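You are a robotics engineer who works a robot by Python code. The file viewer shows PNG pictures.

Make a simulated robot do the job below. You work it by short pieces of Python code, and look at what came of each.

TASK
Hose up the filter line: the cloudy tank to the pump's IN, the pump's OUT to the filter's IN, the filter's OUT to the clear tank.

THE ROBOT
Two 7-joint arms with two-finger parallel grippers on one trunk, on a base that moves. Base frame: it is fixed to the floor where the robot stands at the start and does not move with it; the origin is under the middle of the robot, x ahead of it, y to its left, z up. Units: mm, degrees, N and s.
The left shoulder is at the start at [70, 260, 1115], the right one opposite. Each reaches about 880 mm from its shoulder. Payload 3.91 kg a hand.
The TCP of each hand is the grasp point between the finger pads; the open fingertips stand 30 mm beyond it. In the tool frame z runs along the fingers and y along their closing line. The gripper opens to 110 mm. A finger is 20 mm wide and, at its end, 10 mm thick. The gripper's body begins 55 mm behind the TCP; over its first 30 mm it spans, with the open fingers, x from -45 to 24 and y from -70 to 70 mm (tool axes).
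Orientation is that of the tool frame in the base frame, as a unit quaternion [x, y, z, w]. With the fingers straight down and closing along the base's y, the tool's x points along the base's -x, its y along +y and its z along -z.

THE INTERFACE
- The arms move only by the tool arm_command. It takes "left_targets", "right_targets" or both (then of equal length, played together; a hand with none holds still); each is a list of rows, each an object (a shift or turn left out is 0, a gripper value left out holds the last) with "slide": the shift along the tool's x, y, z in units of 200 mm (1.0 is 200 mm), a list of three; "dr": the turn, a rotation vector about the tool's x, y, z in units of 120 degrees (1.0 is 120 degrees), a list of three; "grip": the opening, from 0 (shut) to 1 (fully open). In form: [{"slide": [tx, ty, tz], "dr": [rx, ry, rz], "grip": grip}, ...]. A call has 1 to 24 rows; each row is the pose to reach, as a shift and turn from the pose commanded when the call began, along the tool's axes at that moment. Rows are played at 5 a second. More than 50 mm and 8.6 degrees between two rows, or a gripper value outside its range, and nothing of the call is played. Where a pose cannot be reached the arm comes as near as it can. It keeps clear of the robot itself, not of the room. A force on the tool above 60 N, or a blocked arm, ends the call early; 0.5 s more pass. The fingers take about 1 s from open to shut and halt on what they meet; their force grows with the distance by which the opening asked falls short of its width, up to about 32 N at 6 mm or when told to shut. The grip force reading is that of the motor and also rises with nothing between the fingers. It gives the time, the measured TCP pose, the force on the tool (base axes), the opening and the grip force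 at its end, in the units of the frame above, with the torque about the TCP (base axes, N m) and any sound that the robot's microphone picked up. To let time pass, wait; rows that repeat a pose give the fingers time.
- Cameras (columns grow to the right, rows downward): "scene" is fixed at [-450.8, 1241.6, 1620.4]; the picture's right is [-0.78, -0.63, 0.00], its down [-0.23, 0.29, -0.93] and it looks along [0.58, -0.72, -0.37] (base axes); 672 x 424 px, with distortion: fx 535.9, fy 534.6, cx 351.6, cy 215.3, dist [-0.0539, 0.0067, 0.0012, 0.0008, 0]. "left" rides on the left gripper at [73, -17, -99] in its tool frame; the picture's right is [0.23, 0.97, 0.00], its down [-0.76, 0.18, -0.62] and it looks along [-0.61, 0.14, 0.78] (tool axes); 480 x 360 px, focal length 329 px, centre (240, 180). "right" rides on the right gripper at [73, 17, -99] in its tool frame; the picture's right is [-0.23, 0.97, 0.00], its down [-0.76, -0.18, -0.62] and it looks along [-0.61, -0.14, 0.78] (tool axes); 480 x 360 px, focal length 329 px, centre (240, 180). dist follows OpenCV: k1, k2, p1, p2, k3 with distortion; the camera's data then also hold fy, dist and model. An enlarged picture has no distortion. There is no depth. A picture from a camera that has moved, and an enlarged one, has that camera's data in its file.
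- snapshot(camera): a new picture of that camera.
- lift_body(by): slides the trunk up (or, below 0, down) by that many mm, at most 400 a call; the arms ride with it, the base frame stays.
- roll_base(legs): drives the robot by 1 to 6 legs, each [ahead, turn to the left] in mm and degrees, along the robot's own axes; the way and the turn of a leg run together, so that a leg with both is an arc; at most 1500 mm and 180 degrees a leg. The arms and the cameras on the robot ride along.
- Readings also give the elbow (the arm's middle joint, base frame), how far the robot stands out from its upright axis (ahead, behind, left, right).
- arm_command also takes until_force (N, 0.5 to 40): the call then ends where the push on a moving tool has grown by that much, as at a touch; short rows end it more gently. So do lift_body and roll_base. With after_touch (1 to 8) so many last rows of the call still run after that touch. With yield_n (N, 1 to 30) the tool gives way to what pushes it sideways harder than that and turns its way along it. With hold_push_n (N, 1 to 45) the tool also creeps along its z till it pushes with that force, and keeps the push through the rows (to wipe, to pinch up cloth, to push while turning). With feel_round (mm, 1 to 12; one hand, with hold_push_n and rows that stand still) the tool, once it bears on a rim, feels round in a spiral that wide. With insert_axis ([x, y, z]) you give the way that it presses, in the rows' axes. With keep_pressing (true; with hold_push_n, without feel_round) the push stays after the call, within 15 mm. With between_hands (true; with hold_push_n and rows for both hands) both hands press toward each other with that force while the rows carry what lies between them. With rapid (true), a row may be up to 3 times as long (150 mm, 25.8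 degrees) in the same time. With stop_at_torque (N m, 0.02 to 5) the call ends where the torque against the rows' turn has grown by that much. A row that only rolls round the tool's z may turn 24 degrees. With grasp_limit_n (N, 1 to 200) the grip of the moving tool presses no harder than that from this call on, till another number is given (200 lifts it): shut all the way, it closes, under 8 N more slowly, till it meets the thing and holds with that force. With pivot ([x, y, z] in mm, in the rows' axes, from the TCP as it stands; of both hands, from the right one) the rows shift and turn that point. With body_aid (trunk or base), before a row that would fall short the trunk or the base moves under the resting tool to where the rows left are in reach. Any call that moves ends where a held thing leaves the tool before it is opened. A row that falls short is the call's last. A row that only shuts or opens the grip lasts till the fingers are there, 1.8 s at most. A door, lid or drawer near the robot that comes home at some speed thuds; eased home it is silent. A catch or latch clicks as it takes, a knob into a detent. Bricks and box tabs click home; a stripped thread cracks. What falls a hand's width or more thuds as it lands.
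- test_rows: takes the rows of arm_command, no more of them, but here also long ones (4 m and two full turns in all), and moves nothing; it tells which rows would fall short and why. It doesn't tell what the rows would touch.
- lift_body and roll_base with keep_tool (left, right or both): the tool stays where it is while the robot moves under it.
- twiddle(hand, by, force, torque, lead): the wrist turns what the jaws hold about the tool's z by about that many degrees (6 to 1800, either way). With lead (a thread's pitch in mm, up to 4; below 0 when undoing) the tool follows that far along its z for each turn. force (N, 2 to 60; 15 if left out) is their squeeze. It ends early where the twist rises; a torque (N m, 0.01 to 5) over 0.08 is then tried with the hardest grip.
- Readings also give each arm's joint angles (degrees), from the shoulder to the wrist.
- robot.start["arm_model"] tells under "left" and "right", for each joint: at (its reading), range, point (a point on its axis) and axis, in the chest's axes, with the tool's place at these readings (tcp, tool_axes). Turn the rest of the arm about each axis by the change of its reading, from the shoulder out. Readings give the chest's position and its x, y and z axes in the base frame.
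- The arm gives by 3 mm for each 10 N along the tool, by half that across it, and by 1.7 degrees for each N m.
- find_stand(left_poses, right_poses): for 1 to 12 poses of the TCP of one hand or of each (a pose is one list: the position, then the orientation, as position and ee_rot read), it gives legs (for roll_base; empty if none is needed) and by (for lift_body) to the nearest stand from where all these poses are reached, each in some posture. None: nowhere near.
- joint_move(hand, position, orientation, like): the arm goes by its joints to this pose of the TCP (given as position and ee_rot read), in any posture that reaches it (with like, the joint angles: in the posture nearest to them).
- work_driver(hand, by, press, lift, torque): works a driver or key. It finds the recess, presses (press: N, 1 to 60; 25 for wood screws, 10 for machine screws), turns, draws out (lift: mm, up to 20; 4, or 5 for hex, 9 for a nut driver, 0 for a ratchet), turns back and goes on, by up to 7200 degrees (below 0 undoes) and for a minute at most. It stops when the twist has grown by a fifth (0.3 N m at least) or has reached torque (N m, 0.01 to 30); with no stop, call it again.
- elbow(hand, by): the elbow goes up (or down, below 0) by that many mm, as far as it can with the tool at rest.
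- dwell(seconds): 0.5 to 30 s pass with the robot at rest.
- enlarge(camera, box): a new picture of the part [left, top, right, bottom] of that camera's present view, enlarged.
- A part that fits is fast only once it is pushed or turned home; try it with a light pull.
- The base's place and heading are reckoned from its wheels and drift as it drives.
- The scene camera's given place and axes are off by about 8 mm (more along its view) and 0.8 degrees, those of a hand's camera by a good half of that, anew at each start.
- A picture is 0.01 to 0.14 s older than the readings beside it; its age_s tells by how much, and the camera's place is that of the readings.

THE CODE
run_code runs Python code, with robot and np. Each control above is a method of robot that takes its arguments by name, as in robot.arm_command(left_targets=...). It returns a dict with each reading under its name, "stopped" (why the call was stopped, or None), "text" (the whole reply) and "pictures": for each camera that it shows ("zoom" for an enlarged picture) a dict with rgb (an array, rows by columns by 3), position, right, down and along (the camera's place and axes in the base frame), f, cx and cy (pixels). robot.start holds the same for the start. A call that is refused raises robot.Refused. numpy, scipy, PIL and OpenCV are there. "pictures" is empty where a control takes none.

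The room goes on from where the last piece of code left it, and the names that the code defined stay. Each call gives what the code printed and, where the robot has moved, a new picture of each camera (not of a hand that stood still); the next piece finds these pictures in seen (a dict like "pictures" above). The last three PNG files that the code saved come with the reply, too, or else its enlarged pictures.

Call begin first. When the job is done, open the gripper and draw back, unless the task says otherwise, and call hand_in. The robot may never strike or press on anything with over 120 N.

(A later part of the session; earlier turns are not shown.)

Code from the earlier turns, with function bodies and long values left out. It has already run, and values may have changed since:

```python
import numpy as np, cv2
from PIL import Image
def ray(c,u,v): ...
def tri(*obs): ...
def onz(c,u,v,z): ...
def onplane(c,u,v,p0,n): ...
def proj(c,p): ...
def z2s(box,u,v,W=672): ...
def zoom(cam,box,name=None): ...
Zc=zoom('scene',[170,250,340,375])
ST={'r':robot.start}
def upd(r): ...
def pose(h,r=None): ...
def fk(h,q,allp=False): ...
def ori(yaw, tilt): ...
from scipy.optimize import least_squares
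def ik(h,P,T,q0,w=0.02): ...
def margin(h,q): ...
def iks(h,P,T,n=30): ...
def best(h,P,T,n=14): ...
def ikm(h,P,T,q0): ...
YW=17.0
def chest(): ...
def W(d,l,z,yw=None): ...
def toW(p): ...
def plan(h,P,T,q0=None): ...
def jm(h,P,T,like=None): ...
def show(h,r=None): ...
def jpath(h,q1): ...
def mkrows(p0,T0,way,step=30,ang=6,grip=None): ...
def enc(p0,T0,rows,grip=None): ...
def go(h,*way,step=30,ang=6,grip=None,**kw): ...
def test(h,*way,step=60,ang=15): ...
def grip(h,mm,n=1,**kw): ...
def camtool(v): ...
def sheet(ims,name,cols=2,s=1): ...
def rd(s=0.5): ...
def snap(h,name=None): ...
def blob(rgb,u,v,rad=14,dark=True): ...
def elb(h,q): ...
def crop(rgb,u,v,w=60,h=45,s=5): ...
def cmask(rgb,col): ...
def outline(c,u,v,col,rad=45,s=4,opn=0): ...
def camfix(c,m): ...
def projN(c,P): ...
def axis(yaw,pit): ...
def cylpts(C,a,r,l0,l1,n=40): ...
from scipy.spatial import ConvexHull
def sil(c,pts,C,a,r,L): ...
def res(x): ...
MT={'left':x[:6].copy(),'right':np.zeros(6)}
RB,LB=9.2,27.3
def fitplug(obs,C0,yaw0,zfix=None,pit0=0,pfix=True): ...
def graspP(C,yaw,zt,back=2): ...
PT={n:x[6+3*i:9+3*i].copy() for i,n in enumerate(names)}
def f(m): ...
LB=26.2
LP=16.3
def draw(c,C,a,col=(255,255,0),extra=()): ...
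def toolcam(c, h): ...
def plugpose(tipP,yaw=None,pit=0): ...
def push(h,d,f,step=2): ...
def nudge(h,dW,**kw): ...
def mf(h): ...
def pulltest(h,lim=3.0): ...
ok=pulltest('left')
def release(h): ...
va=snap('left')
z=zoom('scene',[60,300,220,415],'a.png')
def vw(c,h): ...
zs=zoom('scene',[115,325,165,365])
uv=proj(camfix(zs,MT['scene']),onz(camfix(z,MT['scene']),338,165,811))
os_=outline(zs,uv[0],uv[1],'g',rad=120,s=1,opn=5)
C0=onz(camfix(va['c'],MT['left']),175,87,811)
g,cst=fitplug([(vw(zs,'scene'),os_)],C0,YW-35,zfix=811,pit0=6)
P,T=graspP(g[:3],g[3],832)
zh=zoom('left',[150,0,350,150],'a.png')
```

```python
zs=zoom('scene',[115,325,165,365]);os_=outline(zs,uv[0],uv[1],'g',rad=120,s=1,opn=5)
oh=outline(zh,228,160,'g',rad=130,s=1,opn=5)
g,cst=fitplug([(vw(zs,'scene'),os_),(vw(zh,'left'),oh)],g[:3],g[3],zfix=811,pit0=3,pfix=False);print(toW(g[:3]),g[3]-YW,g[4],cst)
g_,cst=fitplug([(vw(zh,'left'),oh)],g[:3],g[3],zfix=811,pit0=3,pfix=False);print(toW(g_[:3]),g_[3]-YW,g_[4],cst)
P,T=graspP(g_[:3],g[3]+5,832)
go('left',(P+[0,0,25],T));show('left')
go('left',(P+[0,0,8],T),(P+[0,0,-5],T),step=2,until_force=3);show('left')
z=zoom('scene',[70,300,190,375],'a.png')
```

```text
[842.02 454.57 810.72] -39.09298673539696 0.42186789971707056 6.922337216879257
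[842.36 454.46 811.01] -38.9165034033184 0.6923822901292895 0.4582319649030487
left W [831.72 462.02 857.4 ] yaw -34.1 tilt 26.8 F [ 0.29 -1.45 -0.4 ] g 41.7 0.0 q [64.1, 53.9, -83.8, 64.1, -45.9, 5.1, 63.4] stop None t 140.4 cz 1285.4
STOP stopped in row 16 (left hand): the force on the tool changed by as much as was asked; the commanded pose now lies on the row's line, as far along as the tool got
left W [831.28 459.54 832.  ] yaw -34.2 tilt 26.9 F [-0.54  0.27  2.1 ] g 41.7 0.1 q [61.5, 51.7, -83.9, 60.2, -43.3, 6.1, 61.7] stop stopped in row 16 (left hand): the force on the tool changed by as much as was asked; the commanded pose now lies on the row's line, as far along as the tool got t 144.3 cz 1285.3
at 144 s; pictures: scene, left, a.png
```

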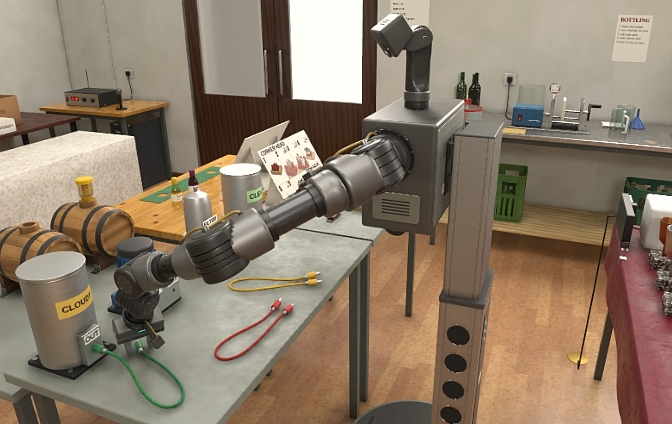

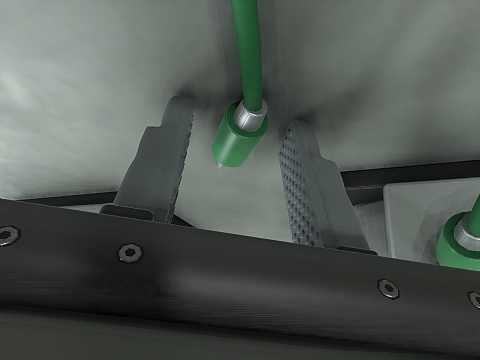

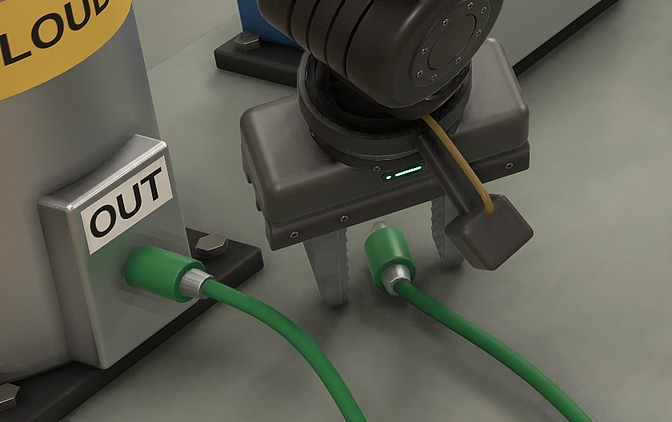

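```python
nudge('left',(0,0,1.2));grip('left',0,2);show('left')
p,T=pose('left');go('left',(p+W(-4,-15,18),T),(W(825,400,872),ori(YW-20,25)),(W(835,309,872),ori(YW,25)),step=10,ang=3);rd(1);show('left')
z=zoom('scene',[70,270,270,415],'a.png')
zs=zoom('scene',[130,275,200,320],'b.png');zh=zoom('left',[170,85,320,198],'c.png')
```

```text
left W [832.57 461.02 832.7 ] yaw -34.2 tilt 26.8 F [-1.38  0.63  0.3 ] g 17.4 32.0 q [61.6, 51.7, -83.9, 60.2, -43.4, 6.1, 61.6] stop None t 145.7 cz 1285.4
left W [834.99 308.87 870.2 ] yaw 0.0 tilt 25.4 F [-0.03 -0.1  -0.4 ] g 17.4 32.2 q [62.0, 42.9, -77.0, 86.2, -57.8, -33.8, 118.4] stop None t 151.0 cz 1285.3
at 151 s; pictures: scene, left, a.png, b.png, c.png
```

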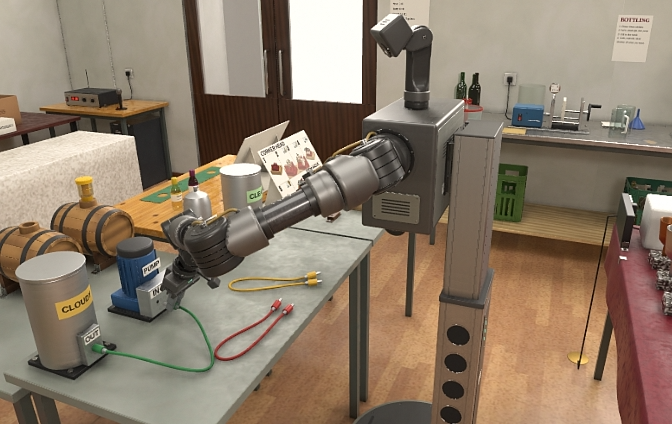

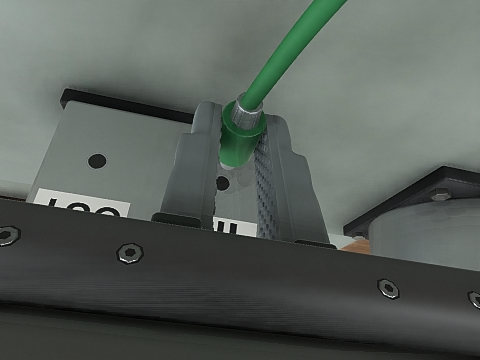

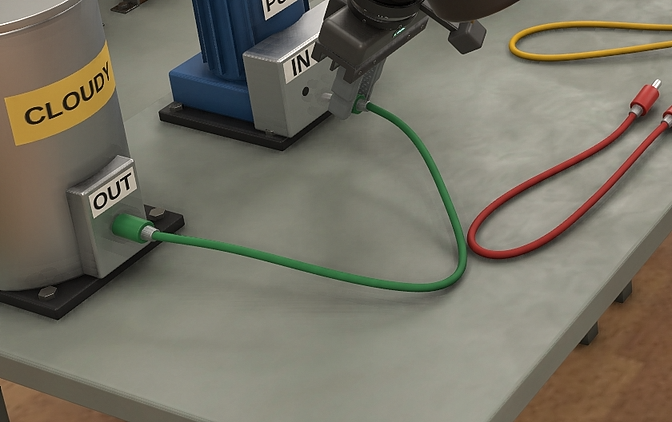

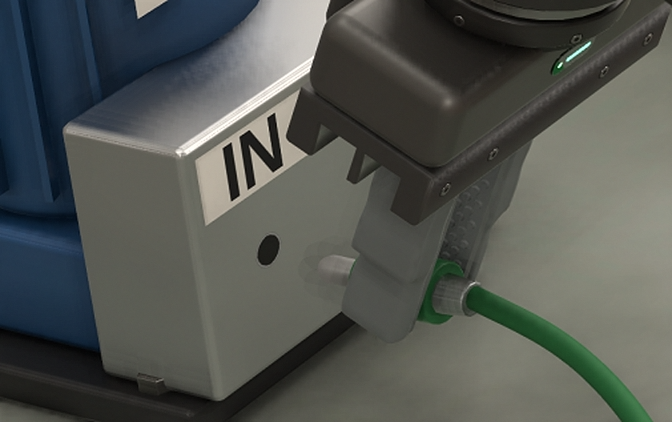

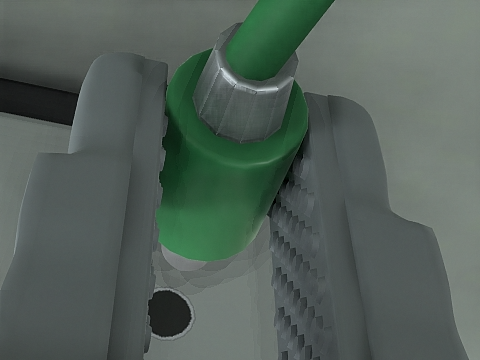

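```python
def anchor(c,H,uv):
    o,d=ray(c,*uv);e=(H-o)-d*((H-o)@d);c=dict(c);c['position']=o+e;return c,e
LF=12.0
def fithold(h,cons,yawprior,C0,pit0=0):
    def f(x):
        C=x[:3];a=axis(x[3],x[4]);o=[(x[3]-yawprior)/1.5]
        for c,kind,r_,l,pts in cons:
            pts=np.atleast_2d(np.array(pts,float));mm=np.linalg.norm(C-c['position'])/c['f']
            if kind=='pt': o+=list((projN(c,C+a*l)[0]-pts[0])*mm/0.5)
            elif kind=='sph': o+=list((np.linalg.norm(pts-projN(c,C+a*l)[0],axis=1)*mm-r_)/0.4)
            else:
                eq=ConvexHull(projN(c,cylpts(C,a,r_,l,l,60)[:60])).equations;o+=list((pts@eq[:,:2].T+eq[:,2]).max(1)*mm/0.4)
        return np.array(o)
    s=least_squares(f,np.r_[C0,yawprior,pit0]);return s.x,s.fun
def holeuv(c,u,v,rad):
    b=blob(c['rgb'],u,v,rad=rad);return b[:2]
H=PT['pi']
cs,e=anchor(camfix(zs,MT['scene']),H,holeuv(zs,268,250,24));print(e)
ch,e=anchor(camfix(zh,MT['left']),H,(170,314));print(e)
p,T=pose('left')
cons=[(cs,'pt',0,LB/2+LP,(319,264)),(cs,'pt',0,-LB/2-LF,(471,299)),
 (ch,'c',RB-.2,-LB/2,[(167,95),(185,60),(308,125),(290,156),(242,169),(195,148),(172,120)]),
 (ch,'c',RB-.2,LB/2,[(160,235),(180,253),(210,261),(243,248)]),
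 (ch,'sph',3.6,LB/2+LP-3.6,[(162,255),(178,269),(198,267)])]
xx,fun=fithold('left',cons,YW,p+T[:,2]*24);print(toW(xx[:3]),xx[3]-YW,xx[4],fun)
a=axis(xx[3],xx[4]);tip=xx[:3]+a*(LB/2+LP);print('tip-hole',toW(tip-H),T.T@(xx[:3]-p))
Image.fromarray(draw(cs,xx[:3],a,extra=[H])).save('a.png');Image.fromarray(draw(ch,xx[:3],a,extra=[H])).resize((960,720)).save('b.png')
```

```text
[ 0.03  0.68 -0.55]
[ 0.46 -0.74  0.28]
[849.53 308.42 846.84] 0.0021979006439849513 -0.21508880721913193 [ 0.    1.05  1.44  0.5   0.22  1.28  2.22  1.55  1.11  0.58 -0.24  0.53 -1.6  -0.54  0.31  0.16  0.4  -0.27 -0.53]
tip-hole [-17.96  -1.01  -2.36] [-3.11 -0.33 27.34]
at 151 s; pictures: a.png, b.png
```

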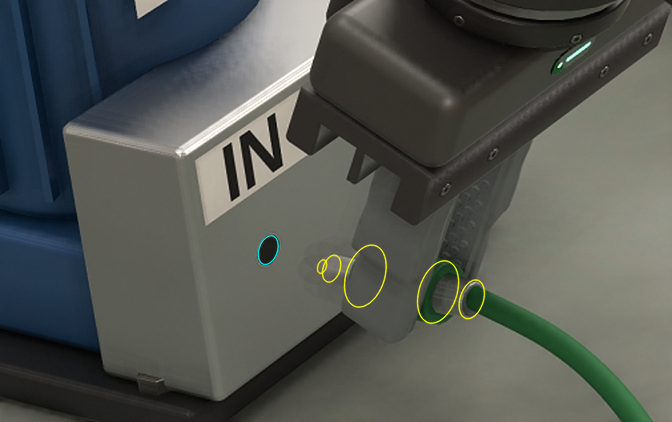

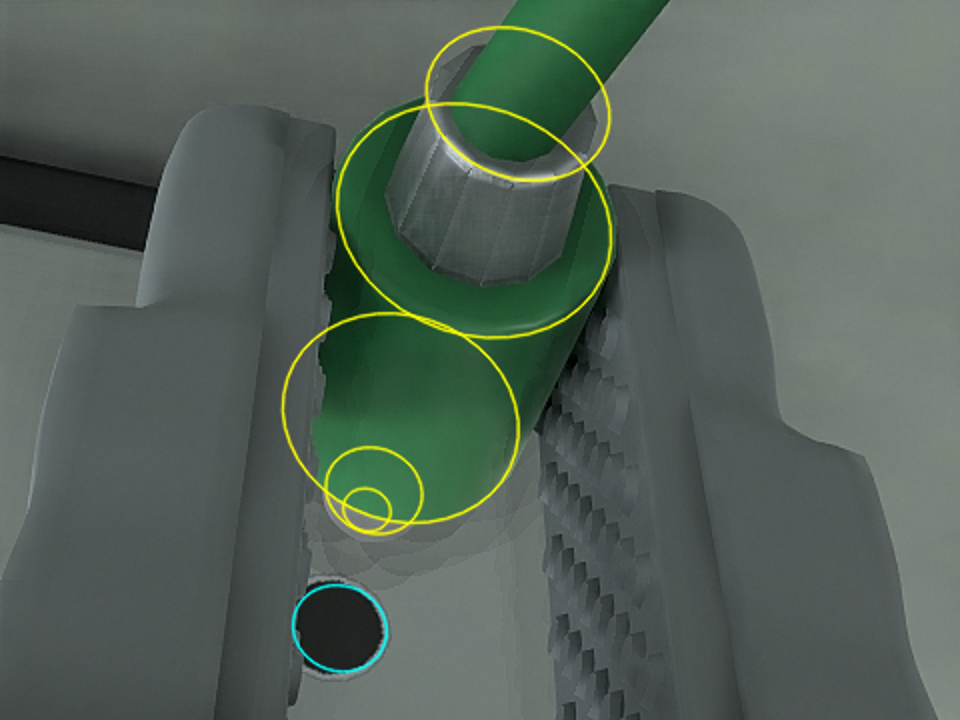

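```python
nudge('left',(6,1.0,2.1));nudge('left',(7,0,0));rd();show('left');p0=pose('left')[0]
zh=zoom('left',[170,85,320,198]);zs=zoom('scene',[130,275,200,320],'a.png')
r=push('left',11,7,1.5);print(toW(pose('left')[0]-p0),mf('left'))
zh2=zoom('left',[170,85,320,198]);sheet([zh['rgb'],zh2['rgb']],'b.png');zs=zoom('scene',[130,275,200,320],'c.png')
```

```text
left W [846.01 310.73 874.8 ] yaw 0.0 tilt 25.5 F [-0.21 -0.35  0.3 ] g 17.4 32.7 q [62.7, 41.6, -76.8, 83.0, -57.6, -32.7, 116.6] stop None t 153.0 cz 1285.3
left W [856.45 309.63 873.5 ] yaw -0.1 tilt 25.4 F [-1.23 -1.3  -1.2 ] g 17.4 31.9 q [63.3, 40.4, -76.7, 79.9, -57.2, -31.5, 114.8] stop None t 154.9 cz 1285.3
[10.43 -1.1  -1.3 ] [-1.38 -1.64 -1.15]
at 155 s; pictures: scene, left, a.png, b.png, c.png
```

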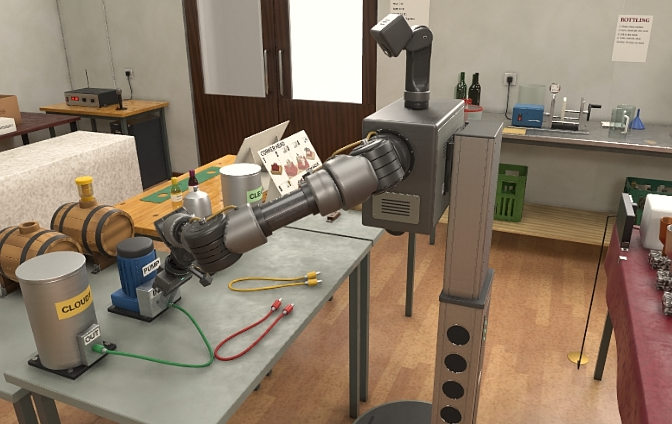

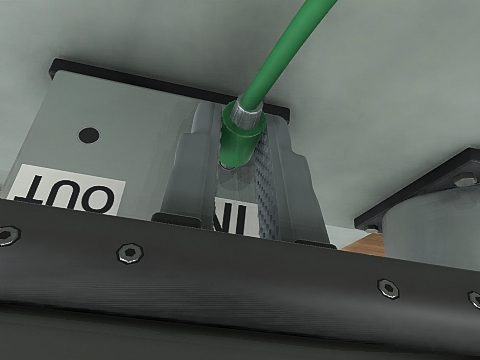

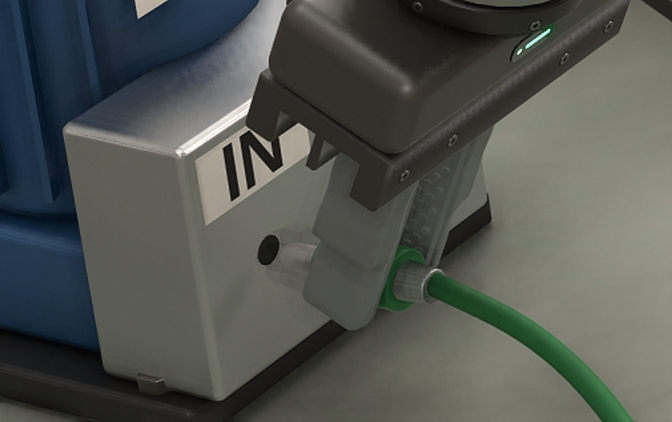

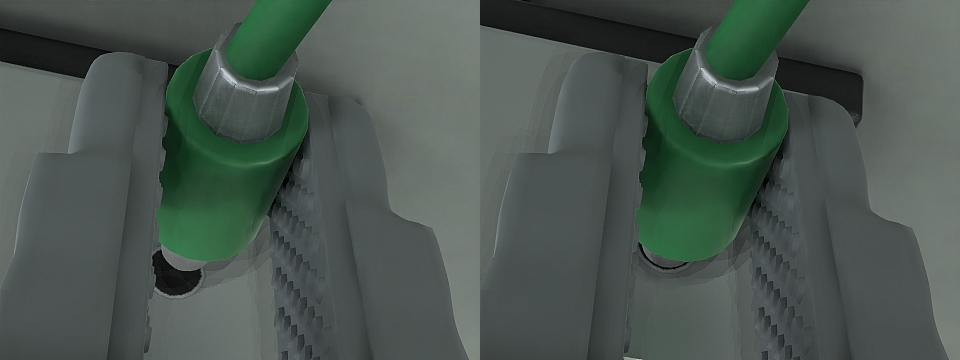

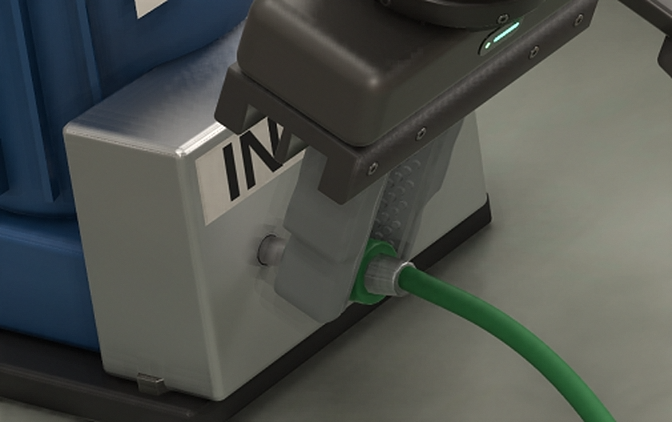

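```python
nudge('left',(0,-0.3,-0.3))
r=push('left',14,15,1.5);print(toW(pose('left')[0]-p0),mf('left'))
zs=zoom('scene',[130,275,200,320],'a.png')
if 'snap' in r['text']: print(pulltest('left'))
zh=zoom('left',[170,85,320,198],'b.png')
```

```text
left W [866.26 309.56 874.1 ] yaw -0.3 tilt 24.9 F [-12.14  -1.73   0.6 ] g 17.4 32.2 q [63.9, 38.9, -76.6, 76.4, -57.3, -30.2, 113.1] stop None t 157.9 cz 1285.9
[20.24 -1.17 -0.7 ] [-12.6   -2.07   1.33]
at 158 s; pictures: scene, left, a.png, b.png
```

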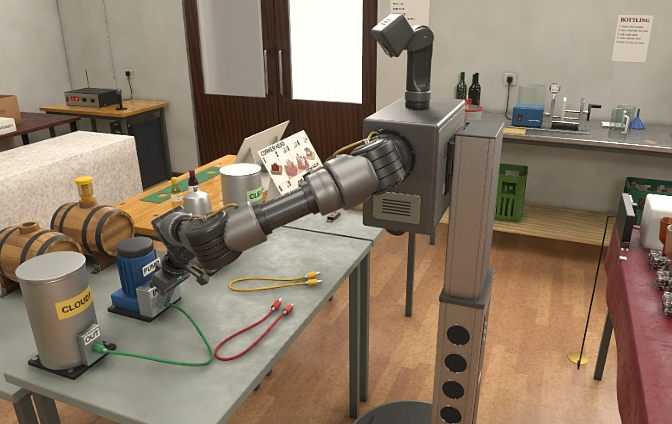

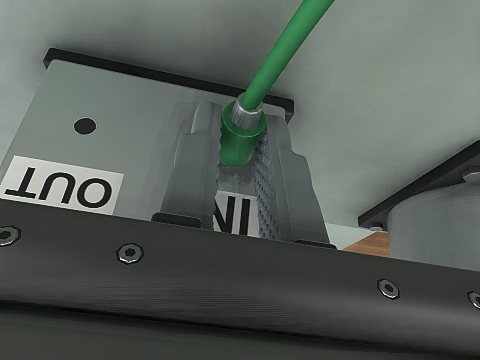

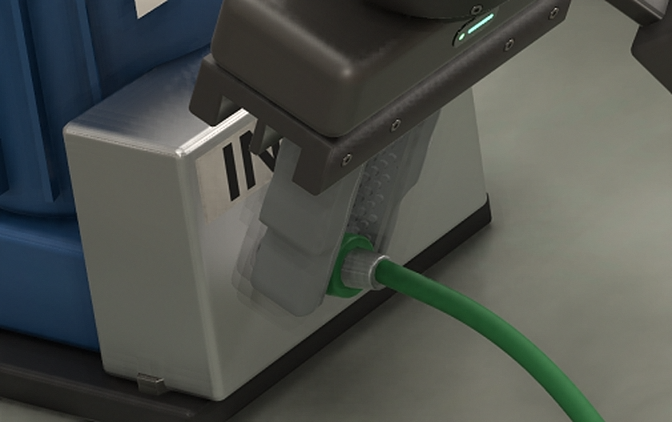

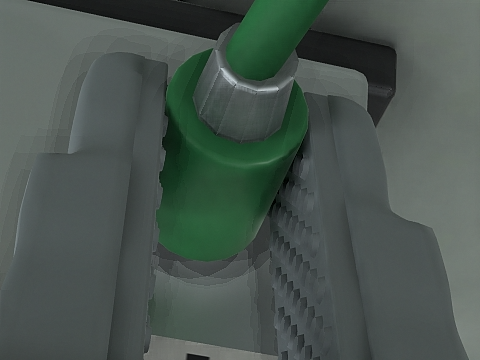

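```python
r=push('left',3,10,1);print(toW(pose('left')[0]-p0),mf('left'));print(r['text'][-200:])
zs=zoom('scene',[130,275,200,320],'a.png')
if 'snap' in r['text']: print(pulltest('left'))
zh=zoom('left',[170,85,320,198],'b.png')
```

```text
left W [869.61 309.58 873.  ] yaw -0.2 tilt 25.0 F [-12.24  -2.74   0.4 ] g 17.4 31.7 q [64.1, 38.4, -76.6, 75.4, -57.2, -30.1, 112.7] stop None t 159.3 cz 1285.8
heard: snap
[23.6  -1.15 -1.8 ] [-12.24  -2.21   0.11]
208.9, 47.5, 17.1]
stands out: [674.0, 284.0, 548.0, 411.0]
chest position: [212.8, 47.5, 1285.8]
chest axes: [[0.9553, 0.2957, 0.0015], [-0.2957, 0.9553, 0.0003], [-0.0013, -0.0007, 1.0]]
heard: snap
[869.61 309.58 873.  ] [-9.85 -2.1   0.47] []
[869.58 309.48 872.9 ] [-6.09 -0.91 -0.02] []
[869.48 309.51 872.8 ] [-3.67 -1.97 -0.49] []
[869.48 309.51 872.7 ] [-1.17 -0.57 -0.42] []
[869.39 309.54 872.6 ] [ 2.42 -0.73 -0.25] []
[869.39 309.54 872.6 ] [ 2.79 -1.19 -0.07] []
[869.29 309.57 872.5 ] [ 5.32 -1.33 -0.29] []
True
at 167 s; pictures: scene, left, a.png, b.png
```

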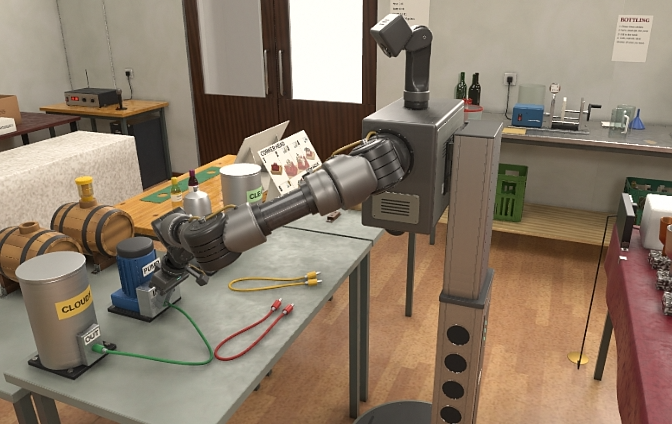

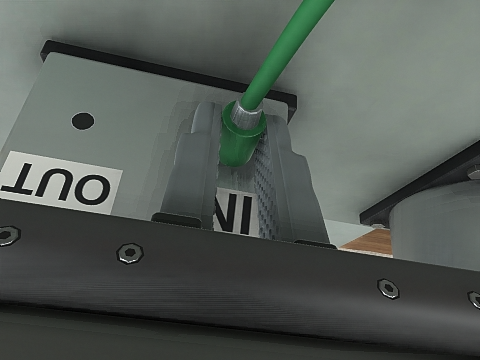

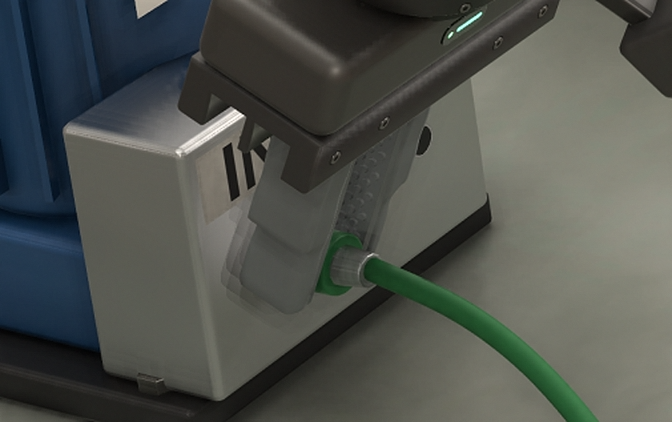

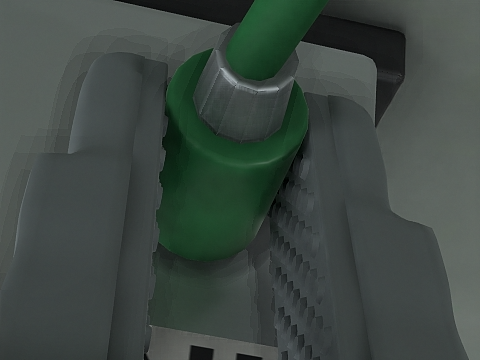

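```python
release('left')
go('left',(W(790,270,940),ori(YW,25)),step=15);show('left')
z=zoom('scene',[70,255,330,417],'a.png')
z=zoom('scene',[215,255,335,330],'b.png')
cs=camfix(Zc,MT['scene'])
for n,uv in dict(rfar=(411,183),rnear=(451,198),yfar=(527,83),ynear=(531,108),yloop=(250,120),rloop=(203,355)).items(): print(n,toW(onz(cs,*uv,810)))
print('edge',toW(onz(cs,670,58,800)),toW(onz(cs,348,420,800)))
c,C=chest()
for hz in (1370,1425):
  for nm,h,P,yaw in [('redL','left',[625,140,832],-87),('redL+','left',[625,140,880],-87),('yL','left',[610,-50,832],-140),('yR','right',[610,-50,832],-140),('yR+','right',[610,-50,875],-140),('yR2','right',[650,-200,875],-90),('yR3','right',[800,-230,875],0),('yL3','left',[800,-150,875],0),('foR','right',[870,-50,875],0),('foL','left',[870,-50,875],0),('fiL','left',[870,20,875],0),('ciR','right',[870,-290,875],0)]:
    cc=c.copy();cc[2]=hz
    q,m=ikm(h,C.T@(W(*P)-cc),C.T@ori(YW+yaw,22),[25,10,0,80,0,-90,yaw]);print(hz,nm,q.round(),round(m))
```

```text
left W [833.13 309.96 923.2 ] yaw -0.0 tilt 25.2 F [ 0.07 -0.44 -0.3 ] g 42.4 0.1 q [66.9, 43.9, -75.0, 90.5, -67.3, -32.7, 125.0] stop None t 170.4 cz 1286.4
left W [788.16 270.27 940.8 ] yaw -0.0 tilt 25.2 F [ 0.04 -0.22 -0.6 ] g 42.4 0.1 q [70.5, 43.2, -79.5, 103.8, -74.8, -35.5, 142.4] stop None t 171.7 cz 1285.6
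rfar [613.24 147.12 810.  ]
rnear [569.81 156.89 810.  ]
yfar [597.02 -53.65 810.  ]
ynear [572.66 -10.07 810.  ]
yloop [805.08 100.36 810.  ]
rloop [640.55 414.95 810.  ]
edge [ 494.49 -168.01  800.  ] [510.2  431.41 800.  ]
1370 redL [   3.  -12.   -4.   96.   55. -103. -137.] 11
1370 redL+ [   1.  -14.    2.  107.   26. -109. -113.] 6
1370 yL [  13.  -20.  -28.   72.   47. -104. -154.] 3
1370 yR [  15.  -13.  -27.   73.  -18. -114. -171.] -1
1370 yR+ [  13.  -12.  -28.   81.  -18. -114. -171.] -1
1370 yR2 [  15.   11.  -40.   98.    0. -114.  125.] -1
1370 yR3 [ 20.   8. -11.  84. -40. -78.  51.] 31
1370 yL3 [ 46. -22. -57.  35. -20. -64.  77.] 1
1370 foR [ 46.  -2. -46.  49. -35. -63.  77.] 21
1370 foL [ 50. -13. -51.  33. -27. -58.  74.] 10
1370 fiL [ 46.  -3. -47.  49. -35. -63.  77.] 20
1370 ciR [ 32.  13. -12.  65. -41. -67.  50.] 36
1425 redL [   5.  -21.   13.   86.   46.  -90. -145.] 2
1425 redL+ [   4.  -12.   -4.   94.   60. -102. -142.] 11
1425 yL [ 16. -18.  -4.  58. -49. -89. -79.] 5
1425 yR [  20.  -13.  -22.   55.  -43. -104. -150.] 10
1425 yR+ [  15.  -13.  -26.   71.  -23. -113. -168.] 2
1425 yR2 [  17.   12.  -49.   88.   16. -107.  118.] 8
1425 yR3 [ 24.  16. -28.  74. -36. -64.  62.] 39
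1425 yL3 [ 45. -22. -61.  25. -19. -55.  80.] -1
1425 foR [ 46.  -6. -51.  34. -24. -52.  69.] 17
1425 foL [ 47. -21. -37.  17.   0. -48.  41.] -1
1425 fiL [ 46.  -6. -51.  34. -24. -52.  68.] 17
1425 ciR [ 35.  17. -28.  54. -35. -53.  55.] 40
at 172 s; pictures: scene, left, a.png, b.png
```

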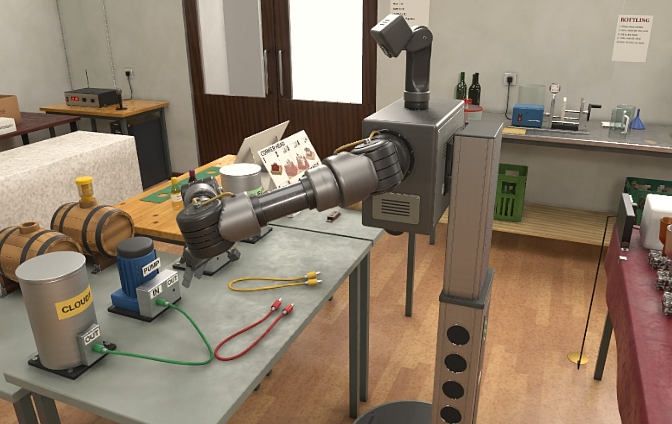

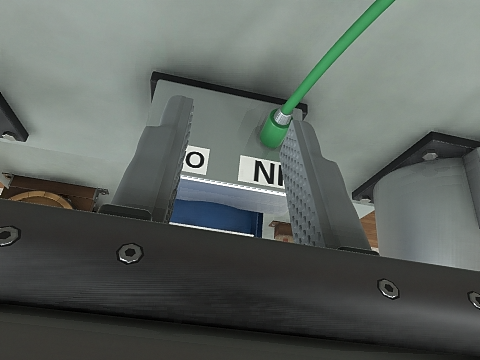

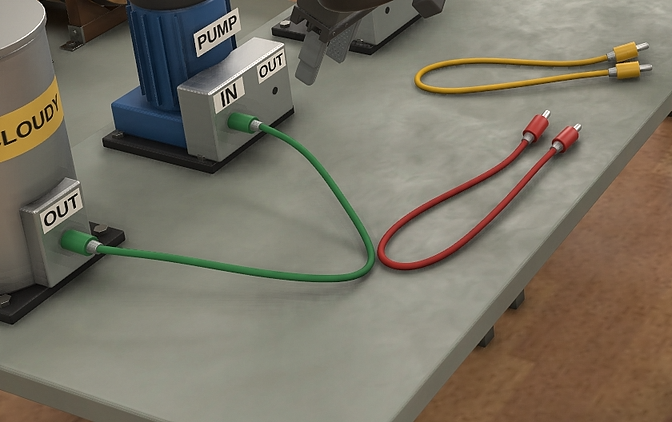

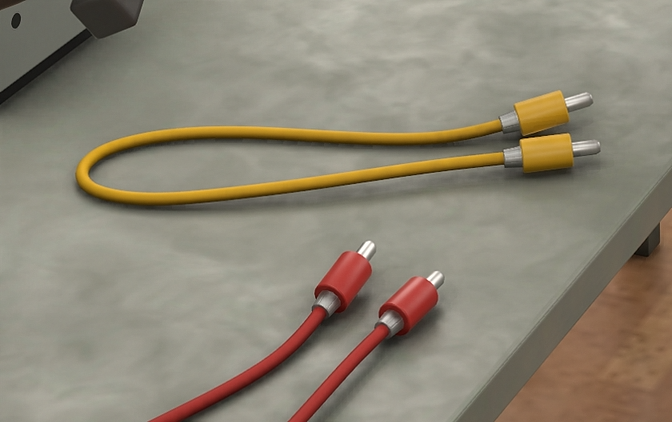

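```python
c,C=chest()
for back in (70,130,190):
 for hz in (1300,1360,1420):
  s=''
  for nm,h,P,yaw in [('rL','left',[613,152,832],-87),('rL+','left',[613,152,880],-87),('rL2','left',[720,150,875],-40),('po','left',[870,240,875],0),('yR','right',[603,-47,832],-140),('yR+','right',[603,-47,875],-140),('yR2','right',[640,-170,875],-80),('yR3','right',[790,-220,850],0)]:
    cc=c-W(back,0,0);cc[2]=hz
    q,m=ikm(h,C.T@(W(*P)-cc),C.T@ori(YW+yaw,22),[25,10,0,80,0,-90,yaw]);s+=f'{nm}:{m:.0f}({q[6]:.0f}) '
  print(back,hz,s)
```

```text
70 1300 rL:4(-107) rL+:-1(-93) rL2:14(-77) po:32(45) yR:-1(-171) yR+:-1(-171) yR2:-1(106) yR3:28(50) 
70 1360 rL:11(-138) rL+:5(-113) rL2:16(5) po:31(38) yR:3(-164) yR+:-1(-171) yR2:3(117) yR3:35(61) 
70 1420 rL:11(-53) rL+:10(-142) rL2:25(9) po:19(2) yR:8(-147) yR+:7(-152) yR2:13(99) yR3:36(62) 
130 1300 rL:7(-114) rL+:-1(-96) rL2:14(4) po:20(1) yR:-1(-171) yR+:-1(-114) yR2:-1(110) yR3:31(55) 
130 1360 rL:9(-139) rL+:9(-121) rL2:23(9) po:-1(0) yR:6(-153) yR+:6(-131) yR2:9(95) yR3:31(52) 
130 1420 rL:19(-48) rL+:7(-133) rL2:28(10) po:-1(1) yR:-1(-171) yR+:6(-160) yR2:21(94) yR3:22(20) 
190 1300 rL:11(-130) rL+:6(-103) rL2:22(8) po:-1(0) yR:-1(-171) yR+:5(-153) yR2:7(93) yR3:23(25) 
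190 1360 rL:18(-48) rL+:10(-129) rL2:26(9) po:-1(0) yR:-1(-171) yR+:-1(-171) yR2:18(95) yR3:-1(7) 
190 1420 rL:24(-52) rL+:20(-47) rL2:21(-18) po:-1(0) yR:-1(-171) yR+:-1(-171) yR2:18(105) yR3:-1(7)
at 172 s; pictures: none, as the robot has not moved
```

```python
go('left',(W(760,380,940),ori(YW,28)),step=20);show('left')
upd(robot.lift_body(by=85));show('left');show('right')
vr=[]
for P,y,t in [((800,-280,930),0,25),((830,-290,900),0,20),((830,-270,925),30,8),((830,-290,915),-30,12),((820,-100,910),10,20),((830,-30,900),0,20)]:
    go('right',(W(*P),ori(YW+y,t)));show('right');vr.append(snap('right'))
sheet([v['c']['rgb'] for v in vr],'a.png',3)
```

```text
left W [759.96 380.54 938.5 ] yaw 0.1 tilt 27.7 F [-0.4  -0.61  0.4 ] g 42.4 0.0 q [67.6, 60.6, -80.6, 107.8, -61.1, -31.8, 126.5] stop None t 173.4 cz 1285.1
left W [ 761.52  379.12 1023.8 ] yaw 0.0 tilt 27.7 F [ 0.77 -0.55 -0.1 ] g 42.4 0.2 q [67.2, 60.5, -79.9, 107.7, -61.3, -31.9, 126.4] stop None t 175.0 cz 1370.5
right W [ 758.45 -300.27 1070.2 ] yaw -0.2 tilt 54.8 F [-0.26  0.18 -0.4 ] g 109.7 0.3 q [11.6, 9.6, 11.8, 126.2, -69.2, -74.1, 66.3] stop None t 175.0 cz 1370.5
right W [ 800.27 -280.12  931.3 ] yaw -0.0 tilt 25.0 F [ 0.1  -0.03  0.  ] g 109.7 0.1 q [20.9, 3.5, 9.2, 91.4, -62.3, -85.3, 53.4] stop None t 176.6 cz 1370.7
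right W [ 830.95 -288.87  899.2 ] yaw -0.0 tilt 20.2 F [ 0.13 -0.25  0.3 ] g 109.7 0.1 q [26.5, 8.9, 0.8, 77.1, -54.5, -78.9, 52.4] stop None t 177.4 cz 1370.7
right W [ 828.9  -270.26  926.7 ] yaw 30.2 tilt 7.9 F [ 0.01 -0.32 -0.4 ] g 109.7 0.0 q [36.8, -2.9, 23.7, 65.3, -71.2, -100.7, 21.7] stop None t 179.2 cz 1371.1
right W [ 830.65 -289.51  914.5 ] yaw -30.1 tilt 12.1 F [-0.16  1.2   0.3 ] g 109.7 0.1 q [29.3, 3.9, 1.7, 75.3, -37.2, -95.0, 63.9] stop None t 181.8 cz 1371.2
right W [ 819.11 -100.48  909.4 ] yaw 9.9 tilt 20.0 F [-0.75 -0.4   0.3 ] g 109.7 0.0 q [30.2, -1.0, -20.3, 75.3, -46.3, -82.0, 57.1] stop None t 183.8 cz 1370.0
right W [829.18 -29.94 901.4 ] yaw 0.1 tilt 19.8 F [-0.2  -0.99  0.  ] g 109.7 0.0 q [36.3, -5.1, -35.5, 64.2, -29.8, -79.0, 65.0] stop None t 185.0 cz 1370.0
at 185 s; pictures: scene, right, left, a.png
```

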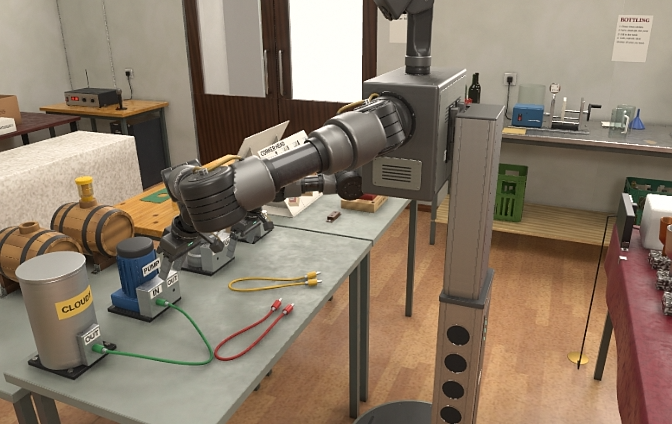

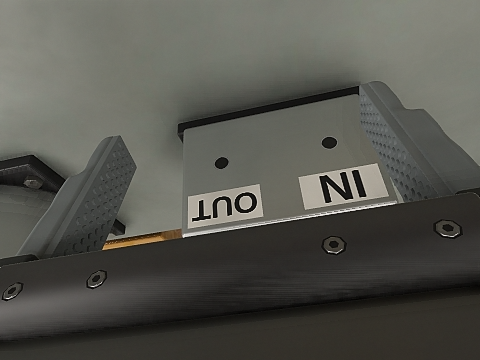

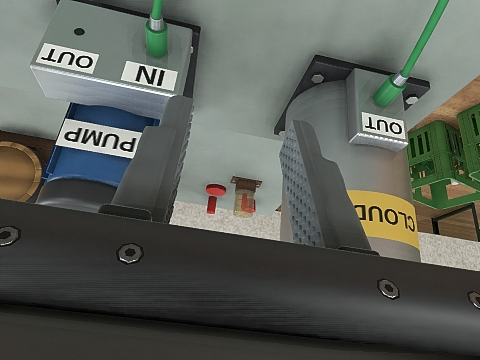

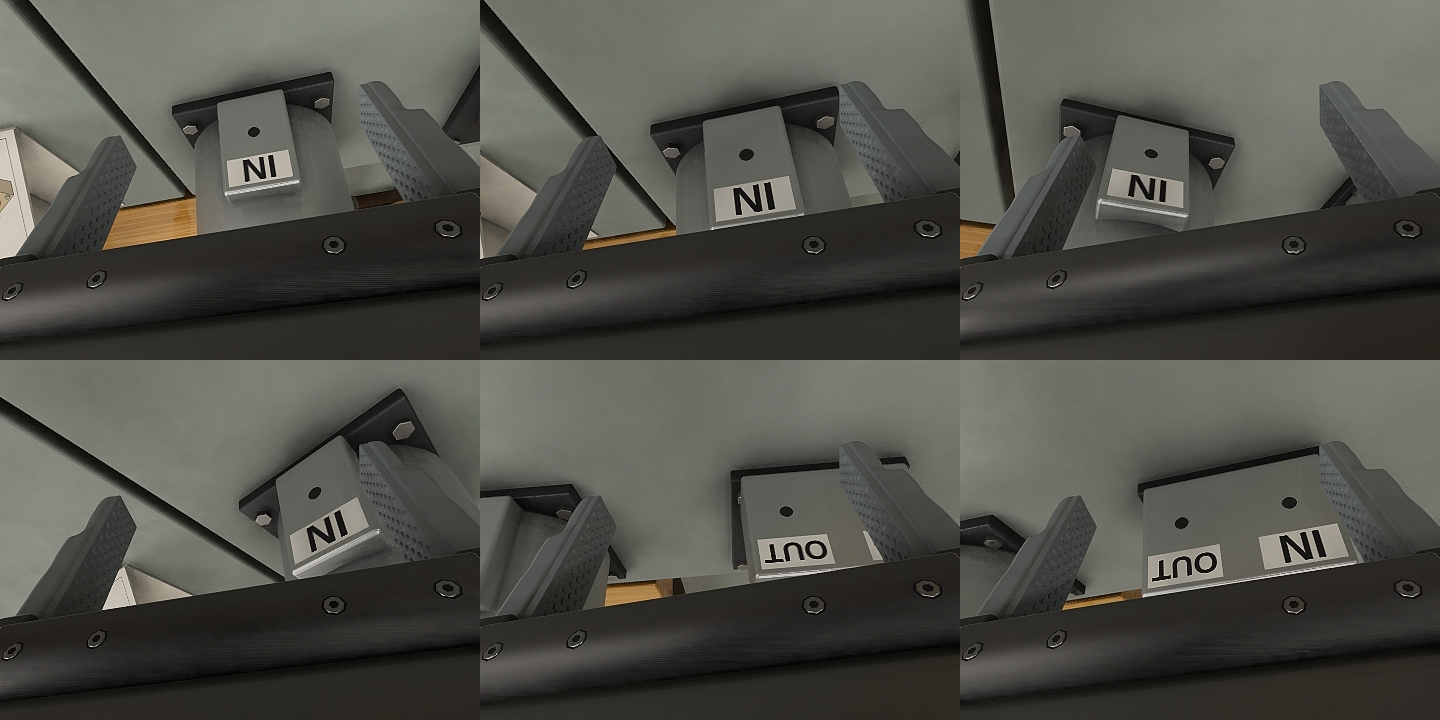

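```python
obr=[('ci',0,253,131),('ci',1,266,154),('ci',2,191,153),('ci',3,315,133),('fo',4,306,151),('fo',5,221,163),('fi',5,329,142)]
obr=[(n,vr[i],blob(vr[i]['c']['rgb'],u,v_,rad=11)[:2]) for n,i,u,v_ in obr]
nm2=['ci','fo','fi'];pri=np.array([W(896.5,-280,850),W(896.5,-50.5,850),W(896.5,19.5,850)])
def f(x):
    m=x[:6];o=[m[:3]/3,m[3:]/0.5];Pp=x[6:].reshape(3,3)
    for n,v,uv in obr:o.append(projN(camfix(v['c'],m),Pp[nm2.index(n)])[0]-uv)
    for i in range(3): o.append(toW(Pp[i]-pri[i])/np.array([1.5,20 if i==0 else 1,1]))
    return np.concatenate(o)
s=least_squares(f,np.r_[np.zeros(6),pri.ravel()]);MT['right']=s.x[:6].copy();print(s.x[:6],s.fun)
for i,n in enumerate(nm2): PT[n]=s.x[6+3*i:9+3*i].copy();print(n,toW(PT[n]))
go('right',(W(760,-120,930),ori(YW,25)));show('right')
r=upd(robot.roll_base(legs=[[-70,0]]));print(r['robot x, y, heading'],r['stopped'])
upd(robot.lift_body(by=45));show('right');show('left')
print(test('right',(W(620,-90,900),ori(YW+40,10)),(W(600,-55,832),ori(YW+40,10))))
```

```text
[ 1.75  3.   -2.71  0.1   0.22 -0.6 ] [ 0.58  1.   -0.9   0.2   0.45 -1.2  -1.05 -1.37 -0.6   1.49  0.97  0.46  0.25 -0.59  0.43 -1.16 -0.3   1.01  0.34  0.15  0.24 -0.    0.09  0.56
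 -0.04 -0.01 -0.2  -0.5  -0.31]
ci [ 896.86 -280.    850.09]
fo [897.34 -50.54 849.99]
fi [896.2   19.   849.69]
right W [ 761.53 -120.2   928.8 ] yaw 0.4 tilt 25.0 F [-0.18 -0.26 -0.3 ] g 109.7 0.0 q [19.0, 2.3, -22.6, 96.6, -38.4, -90.3, 61.0] stop None t 186.2 cz 1370.3
[148.9, 28.1, 17.1] None
right W [ 692.27 -119.63  974.5 ] yaw 0.3 tilt 25.0 F [-0.02  0.63  0.5 ] g 109.7 0.1 q [19.1, 2.2, -22.8, 96.6, -38.2, -90.5, 60.9] stop None t 188.9 cz 1414.4
left W [ 691.6   379.58 1068.4 ] yaw 0.0 tilt 27.9 F [-0.27  0.5  -0.1 ] g 42.4 0.0 q [67.1, 60.8, -79.9, 107.8, -60.7, -31.8, 126.1] stop None t 188.9 cz 1414.4
every row is in reach
at 189 s; pictures: scene, right, left
```

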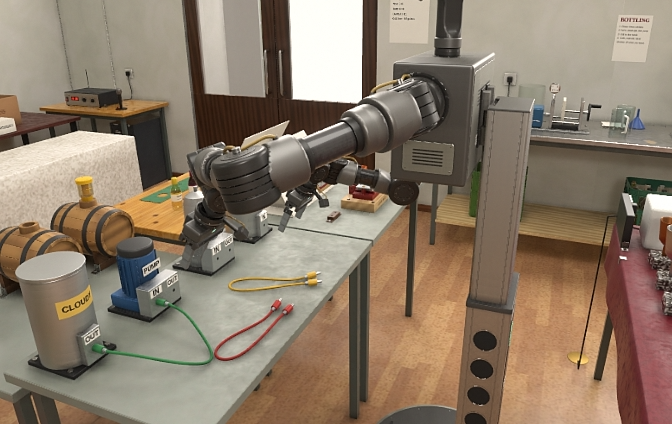

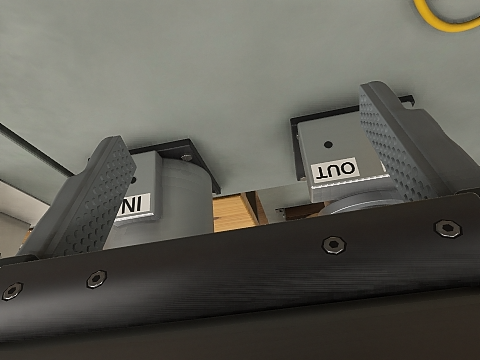

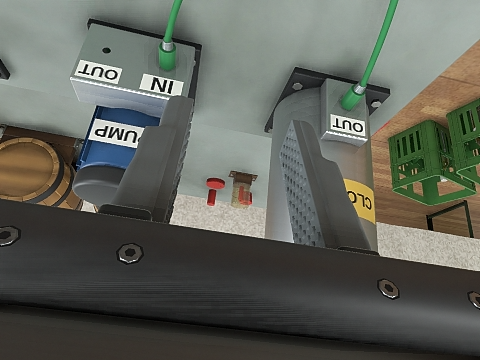

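```python
go('right',(W(580,-70,885),ori(YW+42,8)),grip=42/110);rd();show('right');va=snap('right')
zs=zoom('scene',[285,260,335,300],'b.png')
zh=zoom('right',[130,20,370,200],'a.png')
```

```text
right W [576.92 -69.41 884.9 ] yaw 41.8 tilt 7.9 F [-0.01  0.32  0.1 ] g 41.5 0.0 q [5.8, -7.3, -17.9, 92.8, -30.4, -93.7, 6.9] stop None t 192.0 cz 1414.4
at 192 s; pictures: scene, right, b.png, a.png
```

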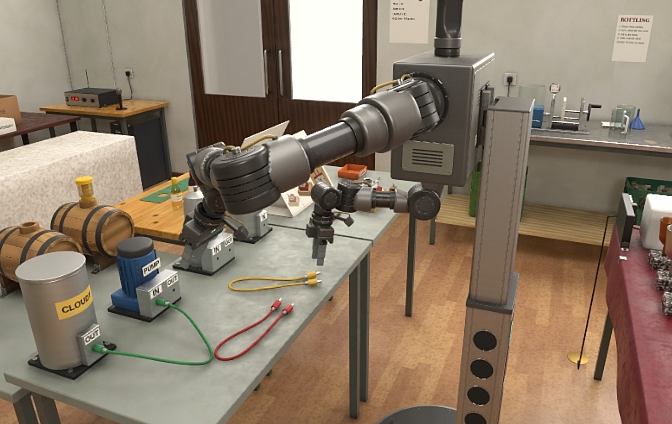

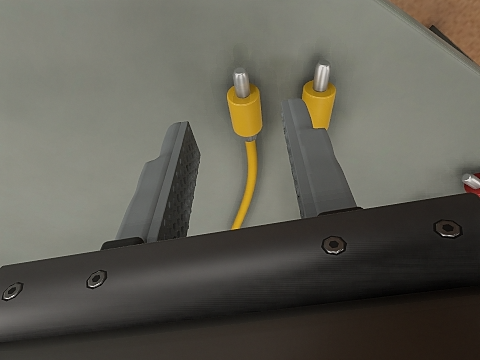

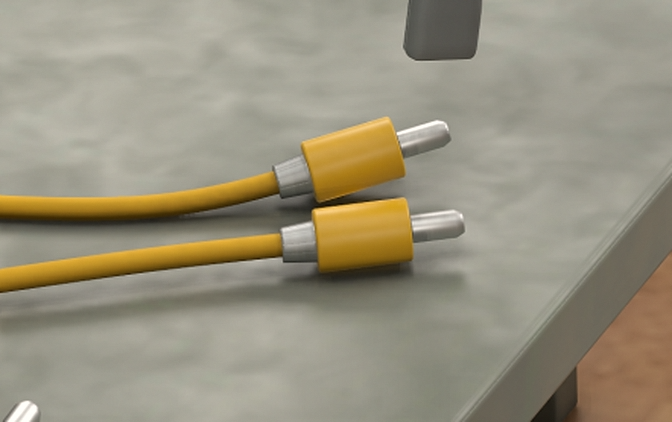

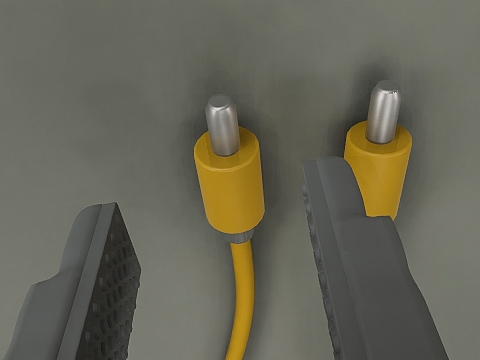

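```python
oh=outline(zh,232,195,'y',rad=100,s=1,opn=7)
g,cst=fitplug([(vw(zh,'right'),oh)],W(597,-53,811),YW-138,zfix=811,pit0=6,pfix=False);print(toW(g[:3]),g[3]-YW,g[4],cst)
Image.fromarray(draw(camfix(zh,MT['right']),g[:3],axis(g[3],g[4]))).save('a.png')
TILT=8
P,T=graspP(g[:3],g[3]+180,832,back=0)
go('right',(P+[0,0,30],T),grip=38/110);show('right')
go('right',(P+[0,0,9],T));vb=snap('right','b.png')
go('right',(P+[0,0,-5],T),step=2,until_force=3);show('right')
```

```text
[595.17 -50.17 811.03] -143.1563595474601 9.693707397577194 0.27649966801149056
right W [592.77 -53.13 862.6 ] yaw 37.0 tilt 7.9 F [ 1.01 -0.1   0.7 ] g 37.8 0.1 q [10.1, -5.5, -24.4, 84.5, -25.6, -87.9, 13.6] stop None t 193.0 cz 1414.4
STOP stopped in row 7 (right hand): the force on the tool changed by as much as was asked; the commanded pose now lies on the row's line, as far along as the tool got
right W [593.5  -53.14 831.6 ] yaw 37.1 tilt 7.9 F [ 0.96 -0.29  1.7 ] g 37.8 0.0 q [11.7, -3.2, -28.0, 78.2, -26.8, -81.3, 18.1] stop stopped in row 7 (right hand): the force on the tool changed by as much as was asked; the commanded pose now lies on the row's line, as far along as the tool got t 195.7 cz 1414.3
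at 196 s; pictures: scene, right, a.png, b.png
```

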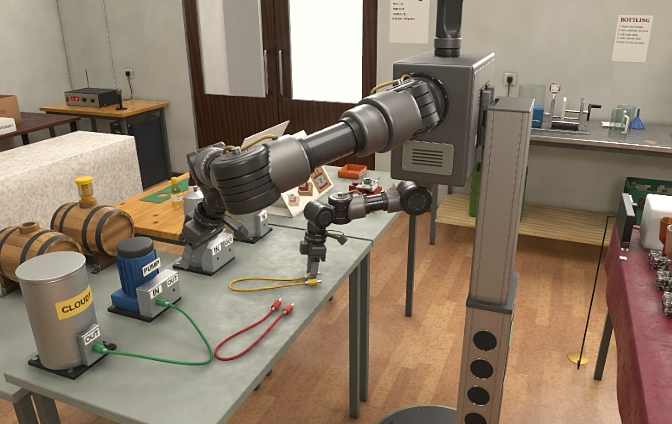

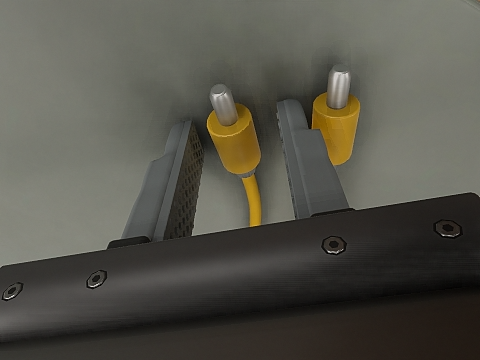

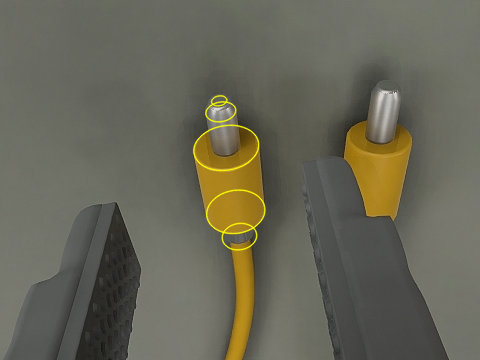

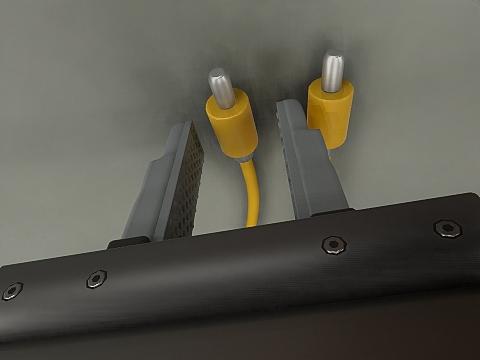

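```python
nudge('right',(0,0,1.2));grip('right',0,2);show('right')
p,T=pose('right');go('right',(p+[0,0,20],T),step=8);ims=[]
for P,y in [((610,-140,855),60),((670,-215,855),95),((750,-240,855),125)]:
    go('right',(W(*P),ori(YW+y,6)),step=12,ang=4);show('right');ims.append(zoom('scene',[205,215,385,328])['rgb'])
sheet(ims,'a.png')
```

```text
right W [593.39 -52.8  832.6 ] yaw 36.5 tilt 7.9 F [-0.27  0.82  0.1 ] g 17.6 32.0 q [11.7, -3.3, -28.0, 78.4, -26.5, -81.5, 18.4] stop None t 197.1 cz 1414.3
right W [ 611.7  -138.29  852.6 ] yaw 60.3 tilt 6.1 F [ 0.79 -0.14 -1.5 ] g 17.6 31.9 q [11.1, -5.9, -2.7, 81.7, -48.6, -90.0, -7.9] stop None t 200.4 cz 1414.3
right W [ 669.64 -216.23  855.3 ] yaw 94.6 tilt 6.0 F [ 0.19 -1.1   0.  ] g 17.6 32.0 q [24.1, -0.1, 7.3, 63.8, -66.1, -86.9, -35.0] stop None t 202.6 cz 1414.3
right W [ 750.11 -240.    855.1 ] yaw 125.5 tilt 6.3 F [-0.52  0.37 -0.6 ] g 17.6 31.7 q [45.5, 6.1, -11.9, 27.2, -51.6, -66.7, -72.9] stop None t 204.7 cz 1414.3
at 205 s; pictures: scene, right, a.png
```

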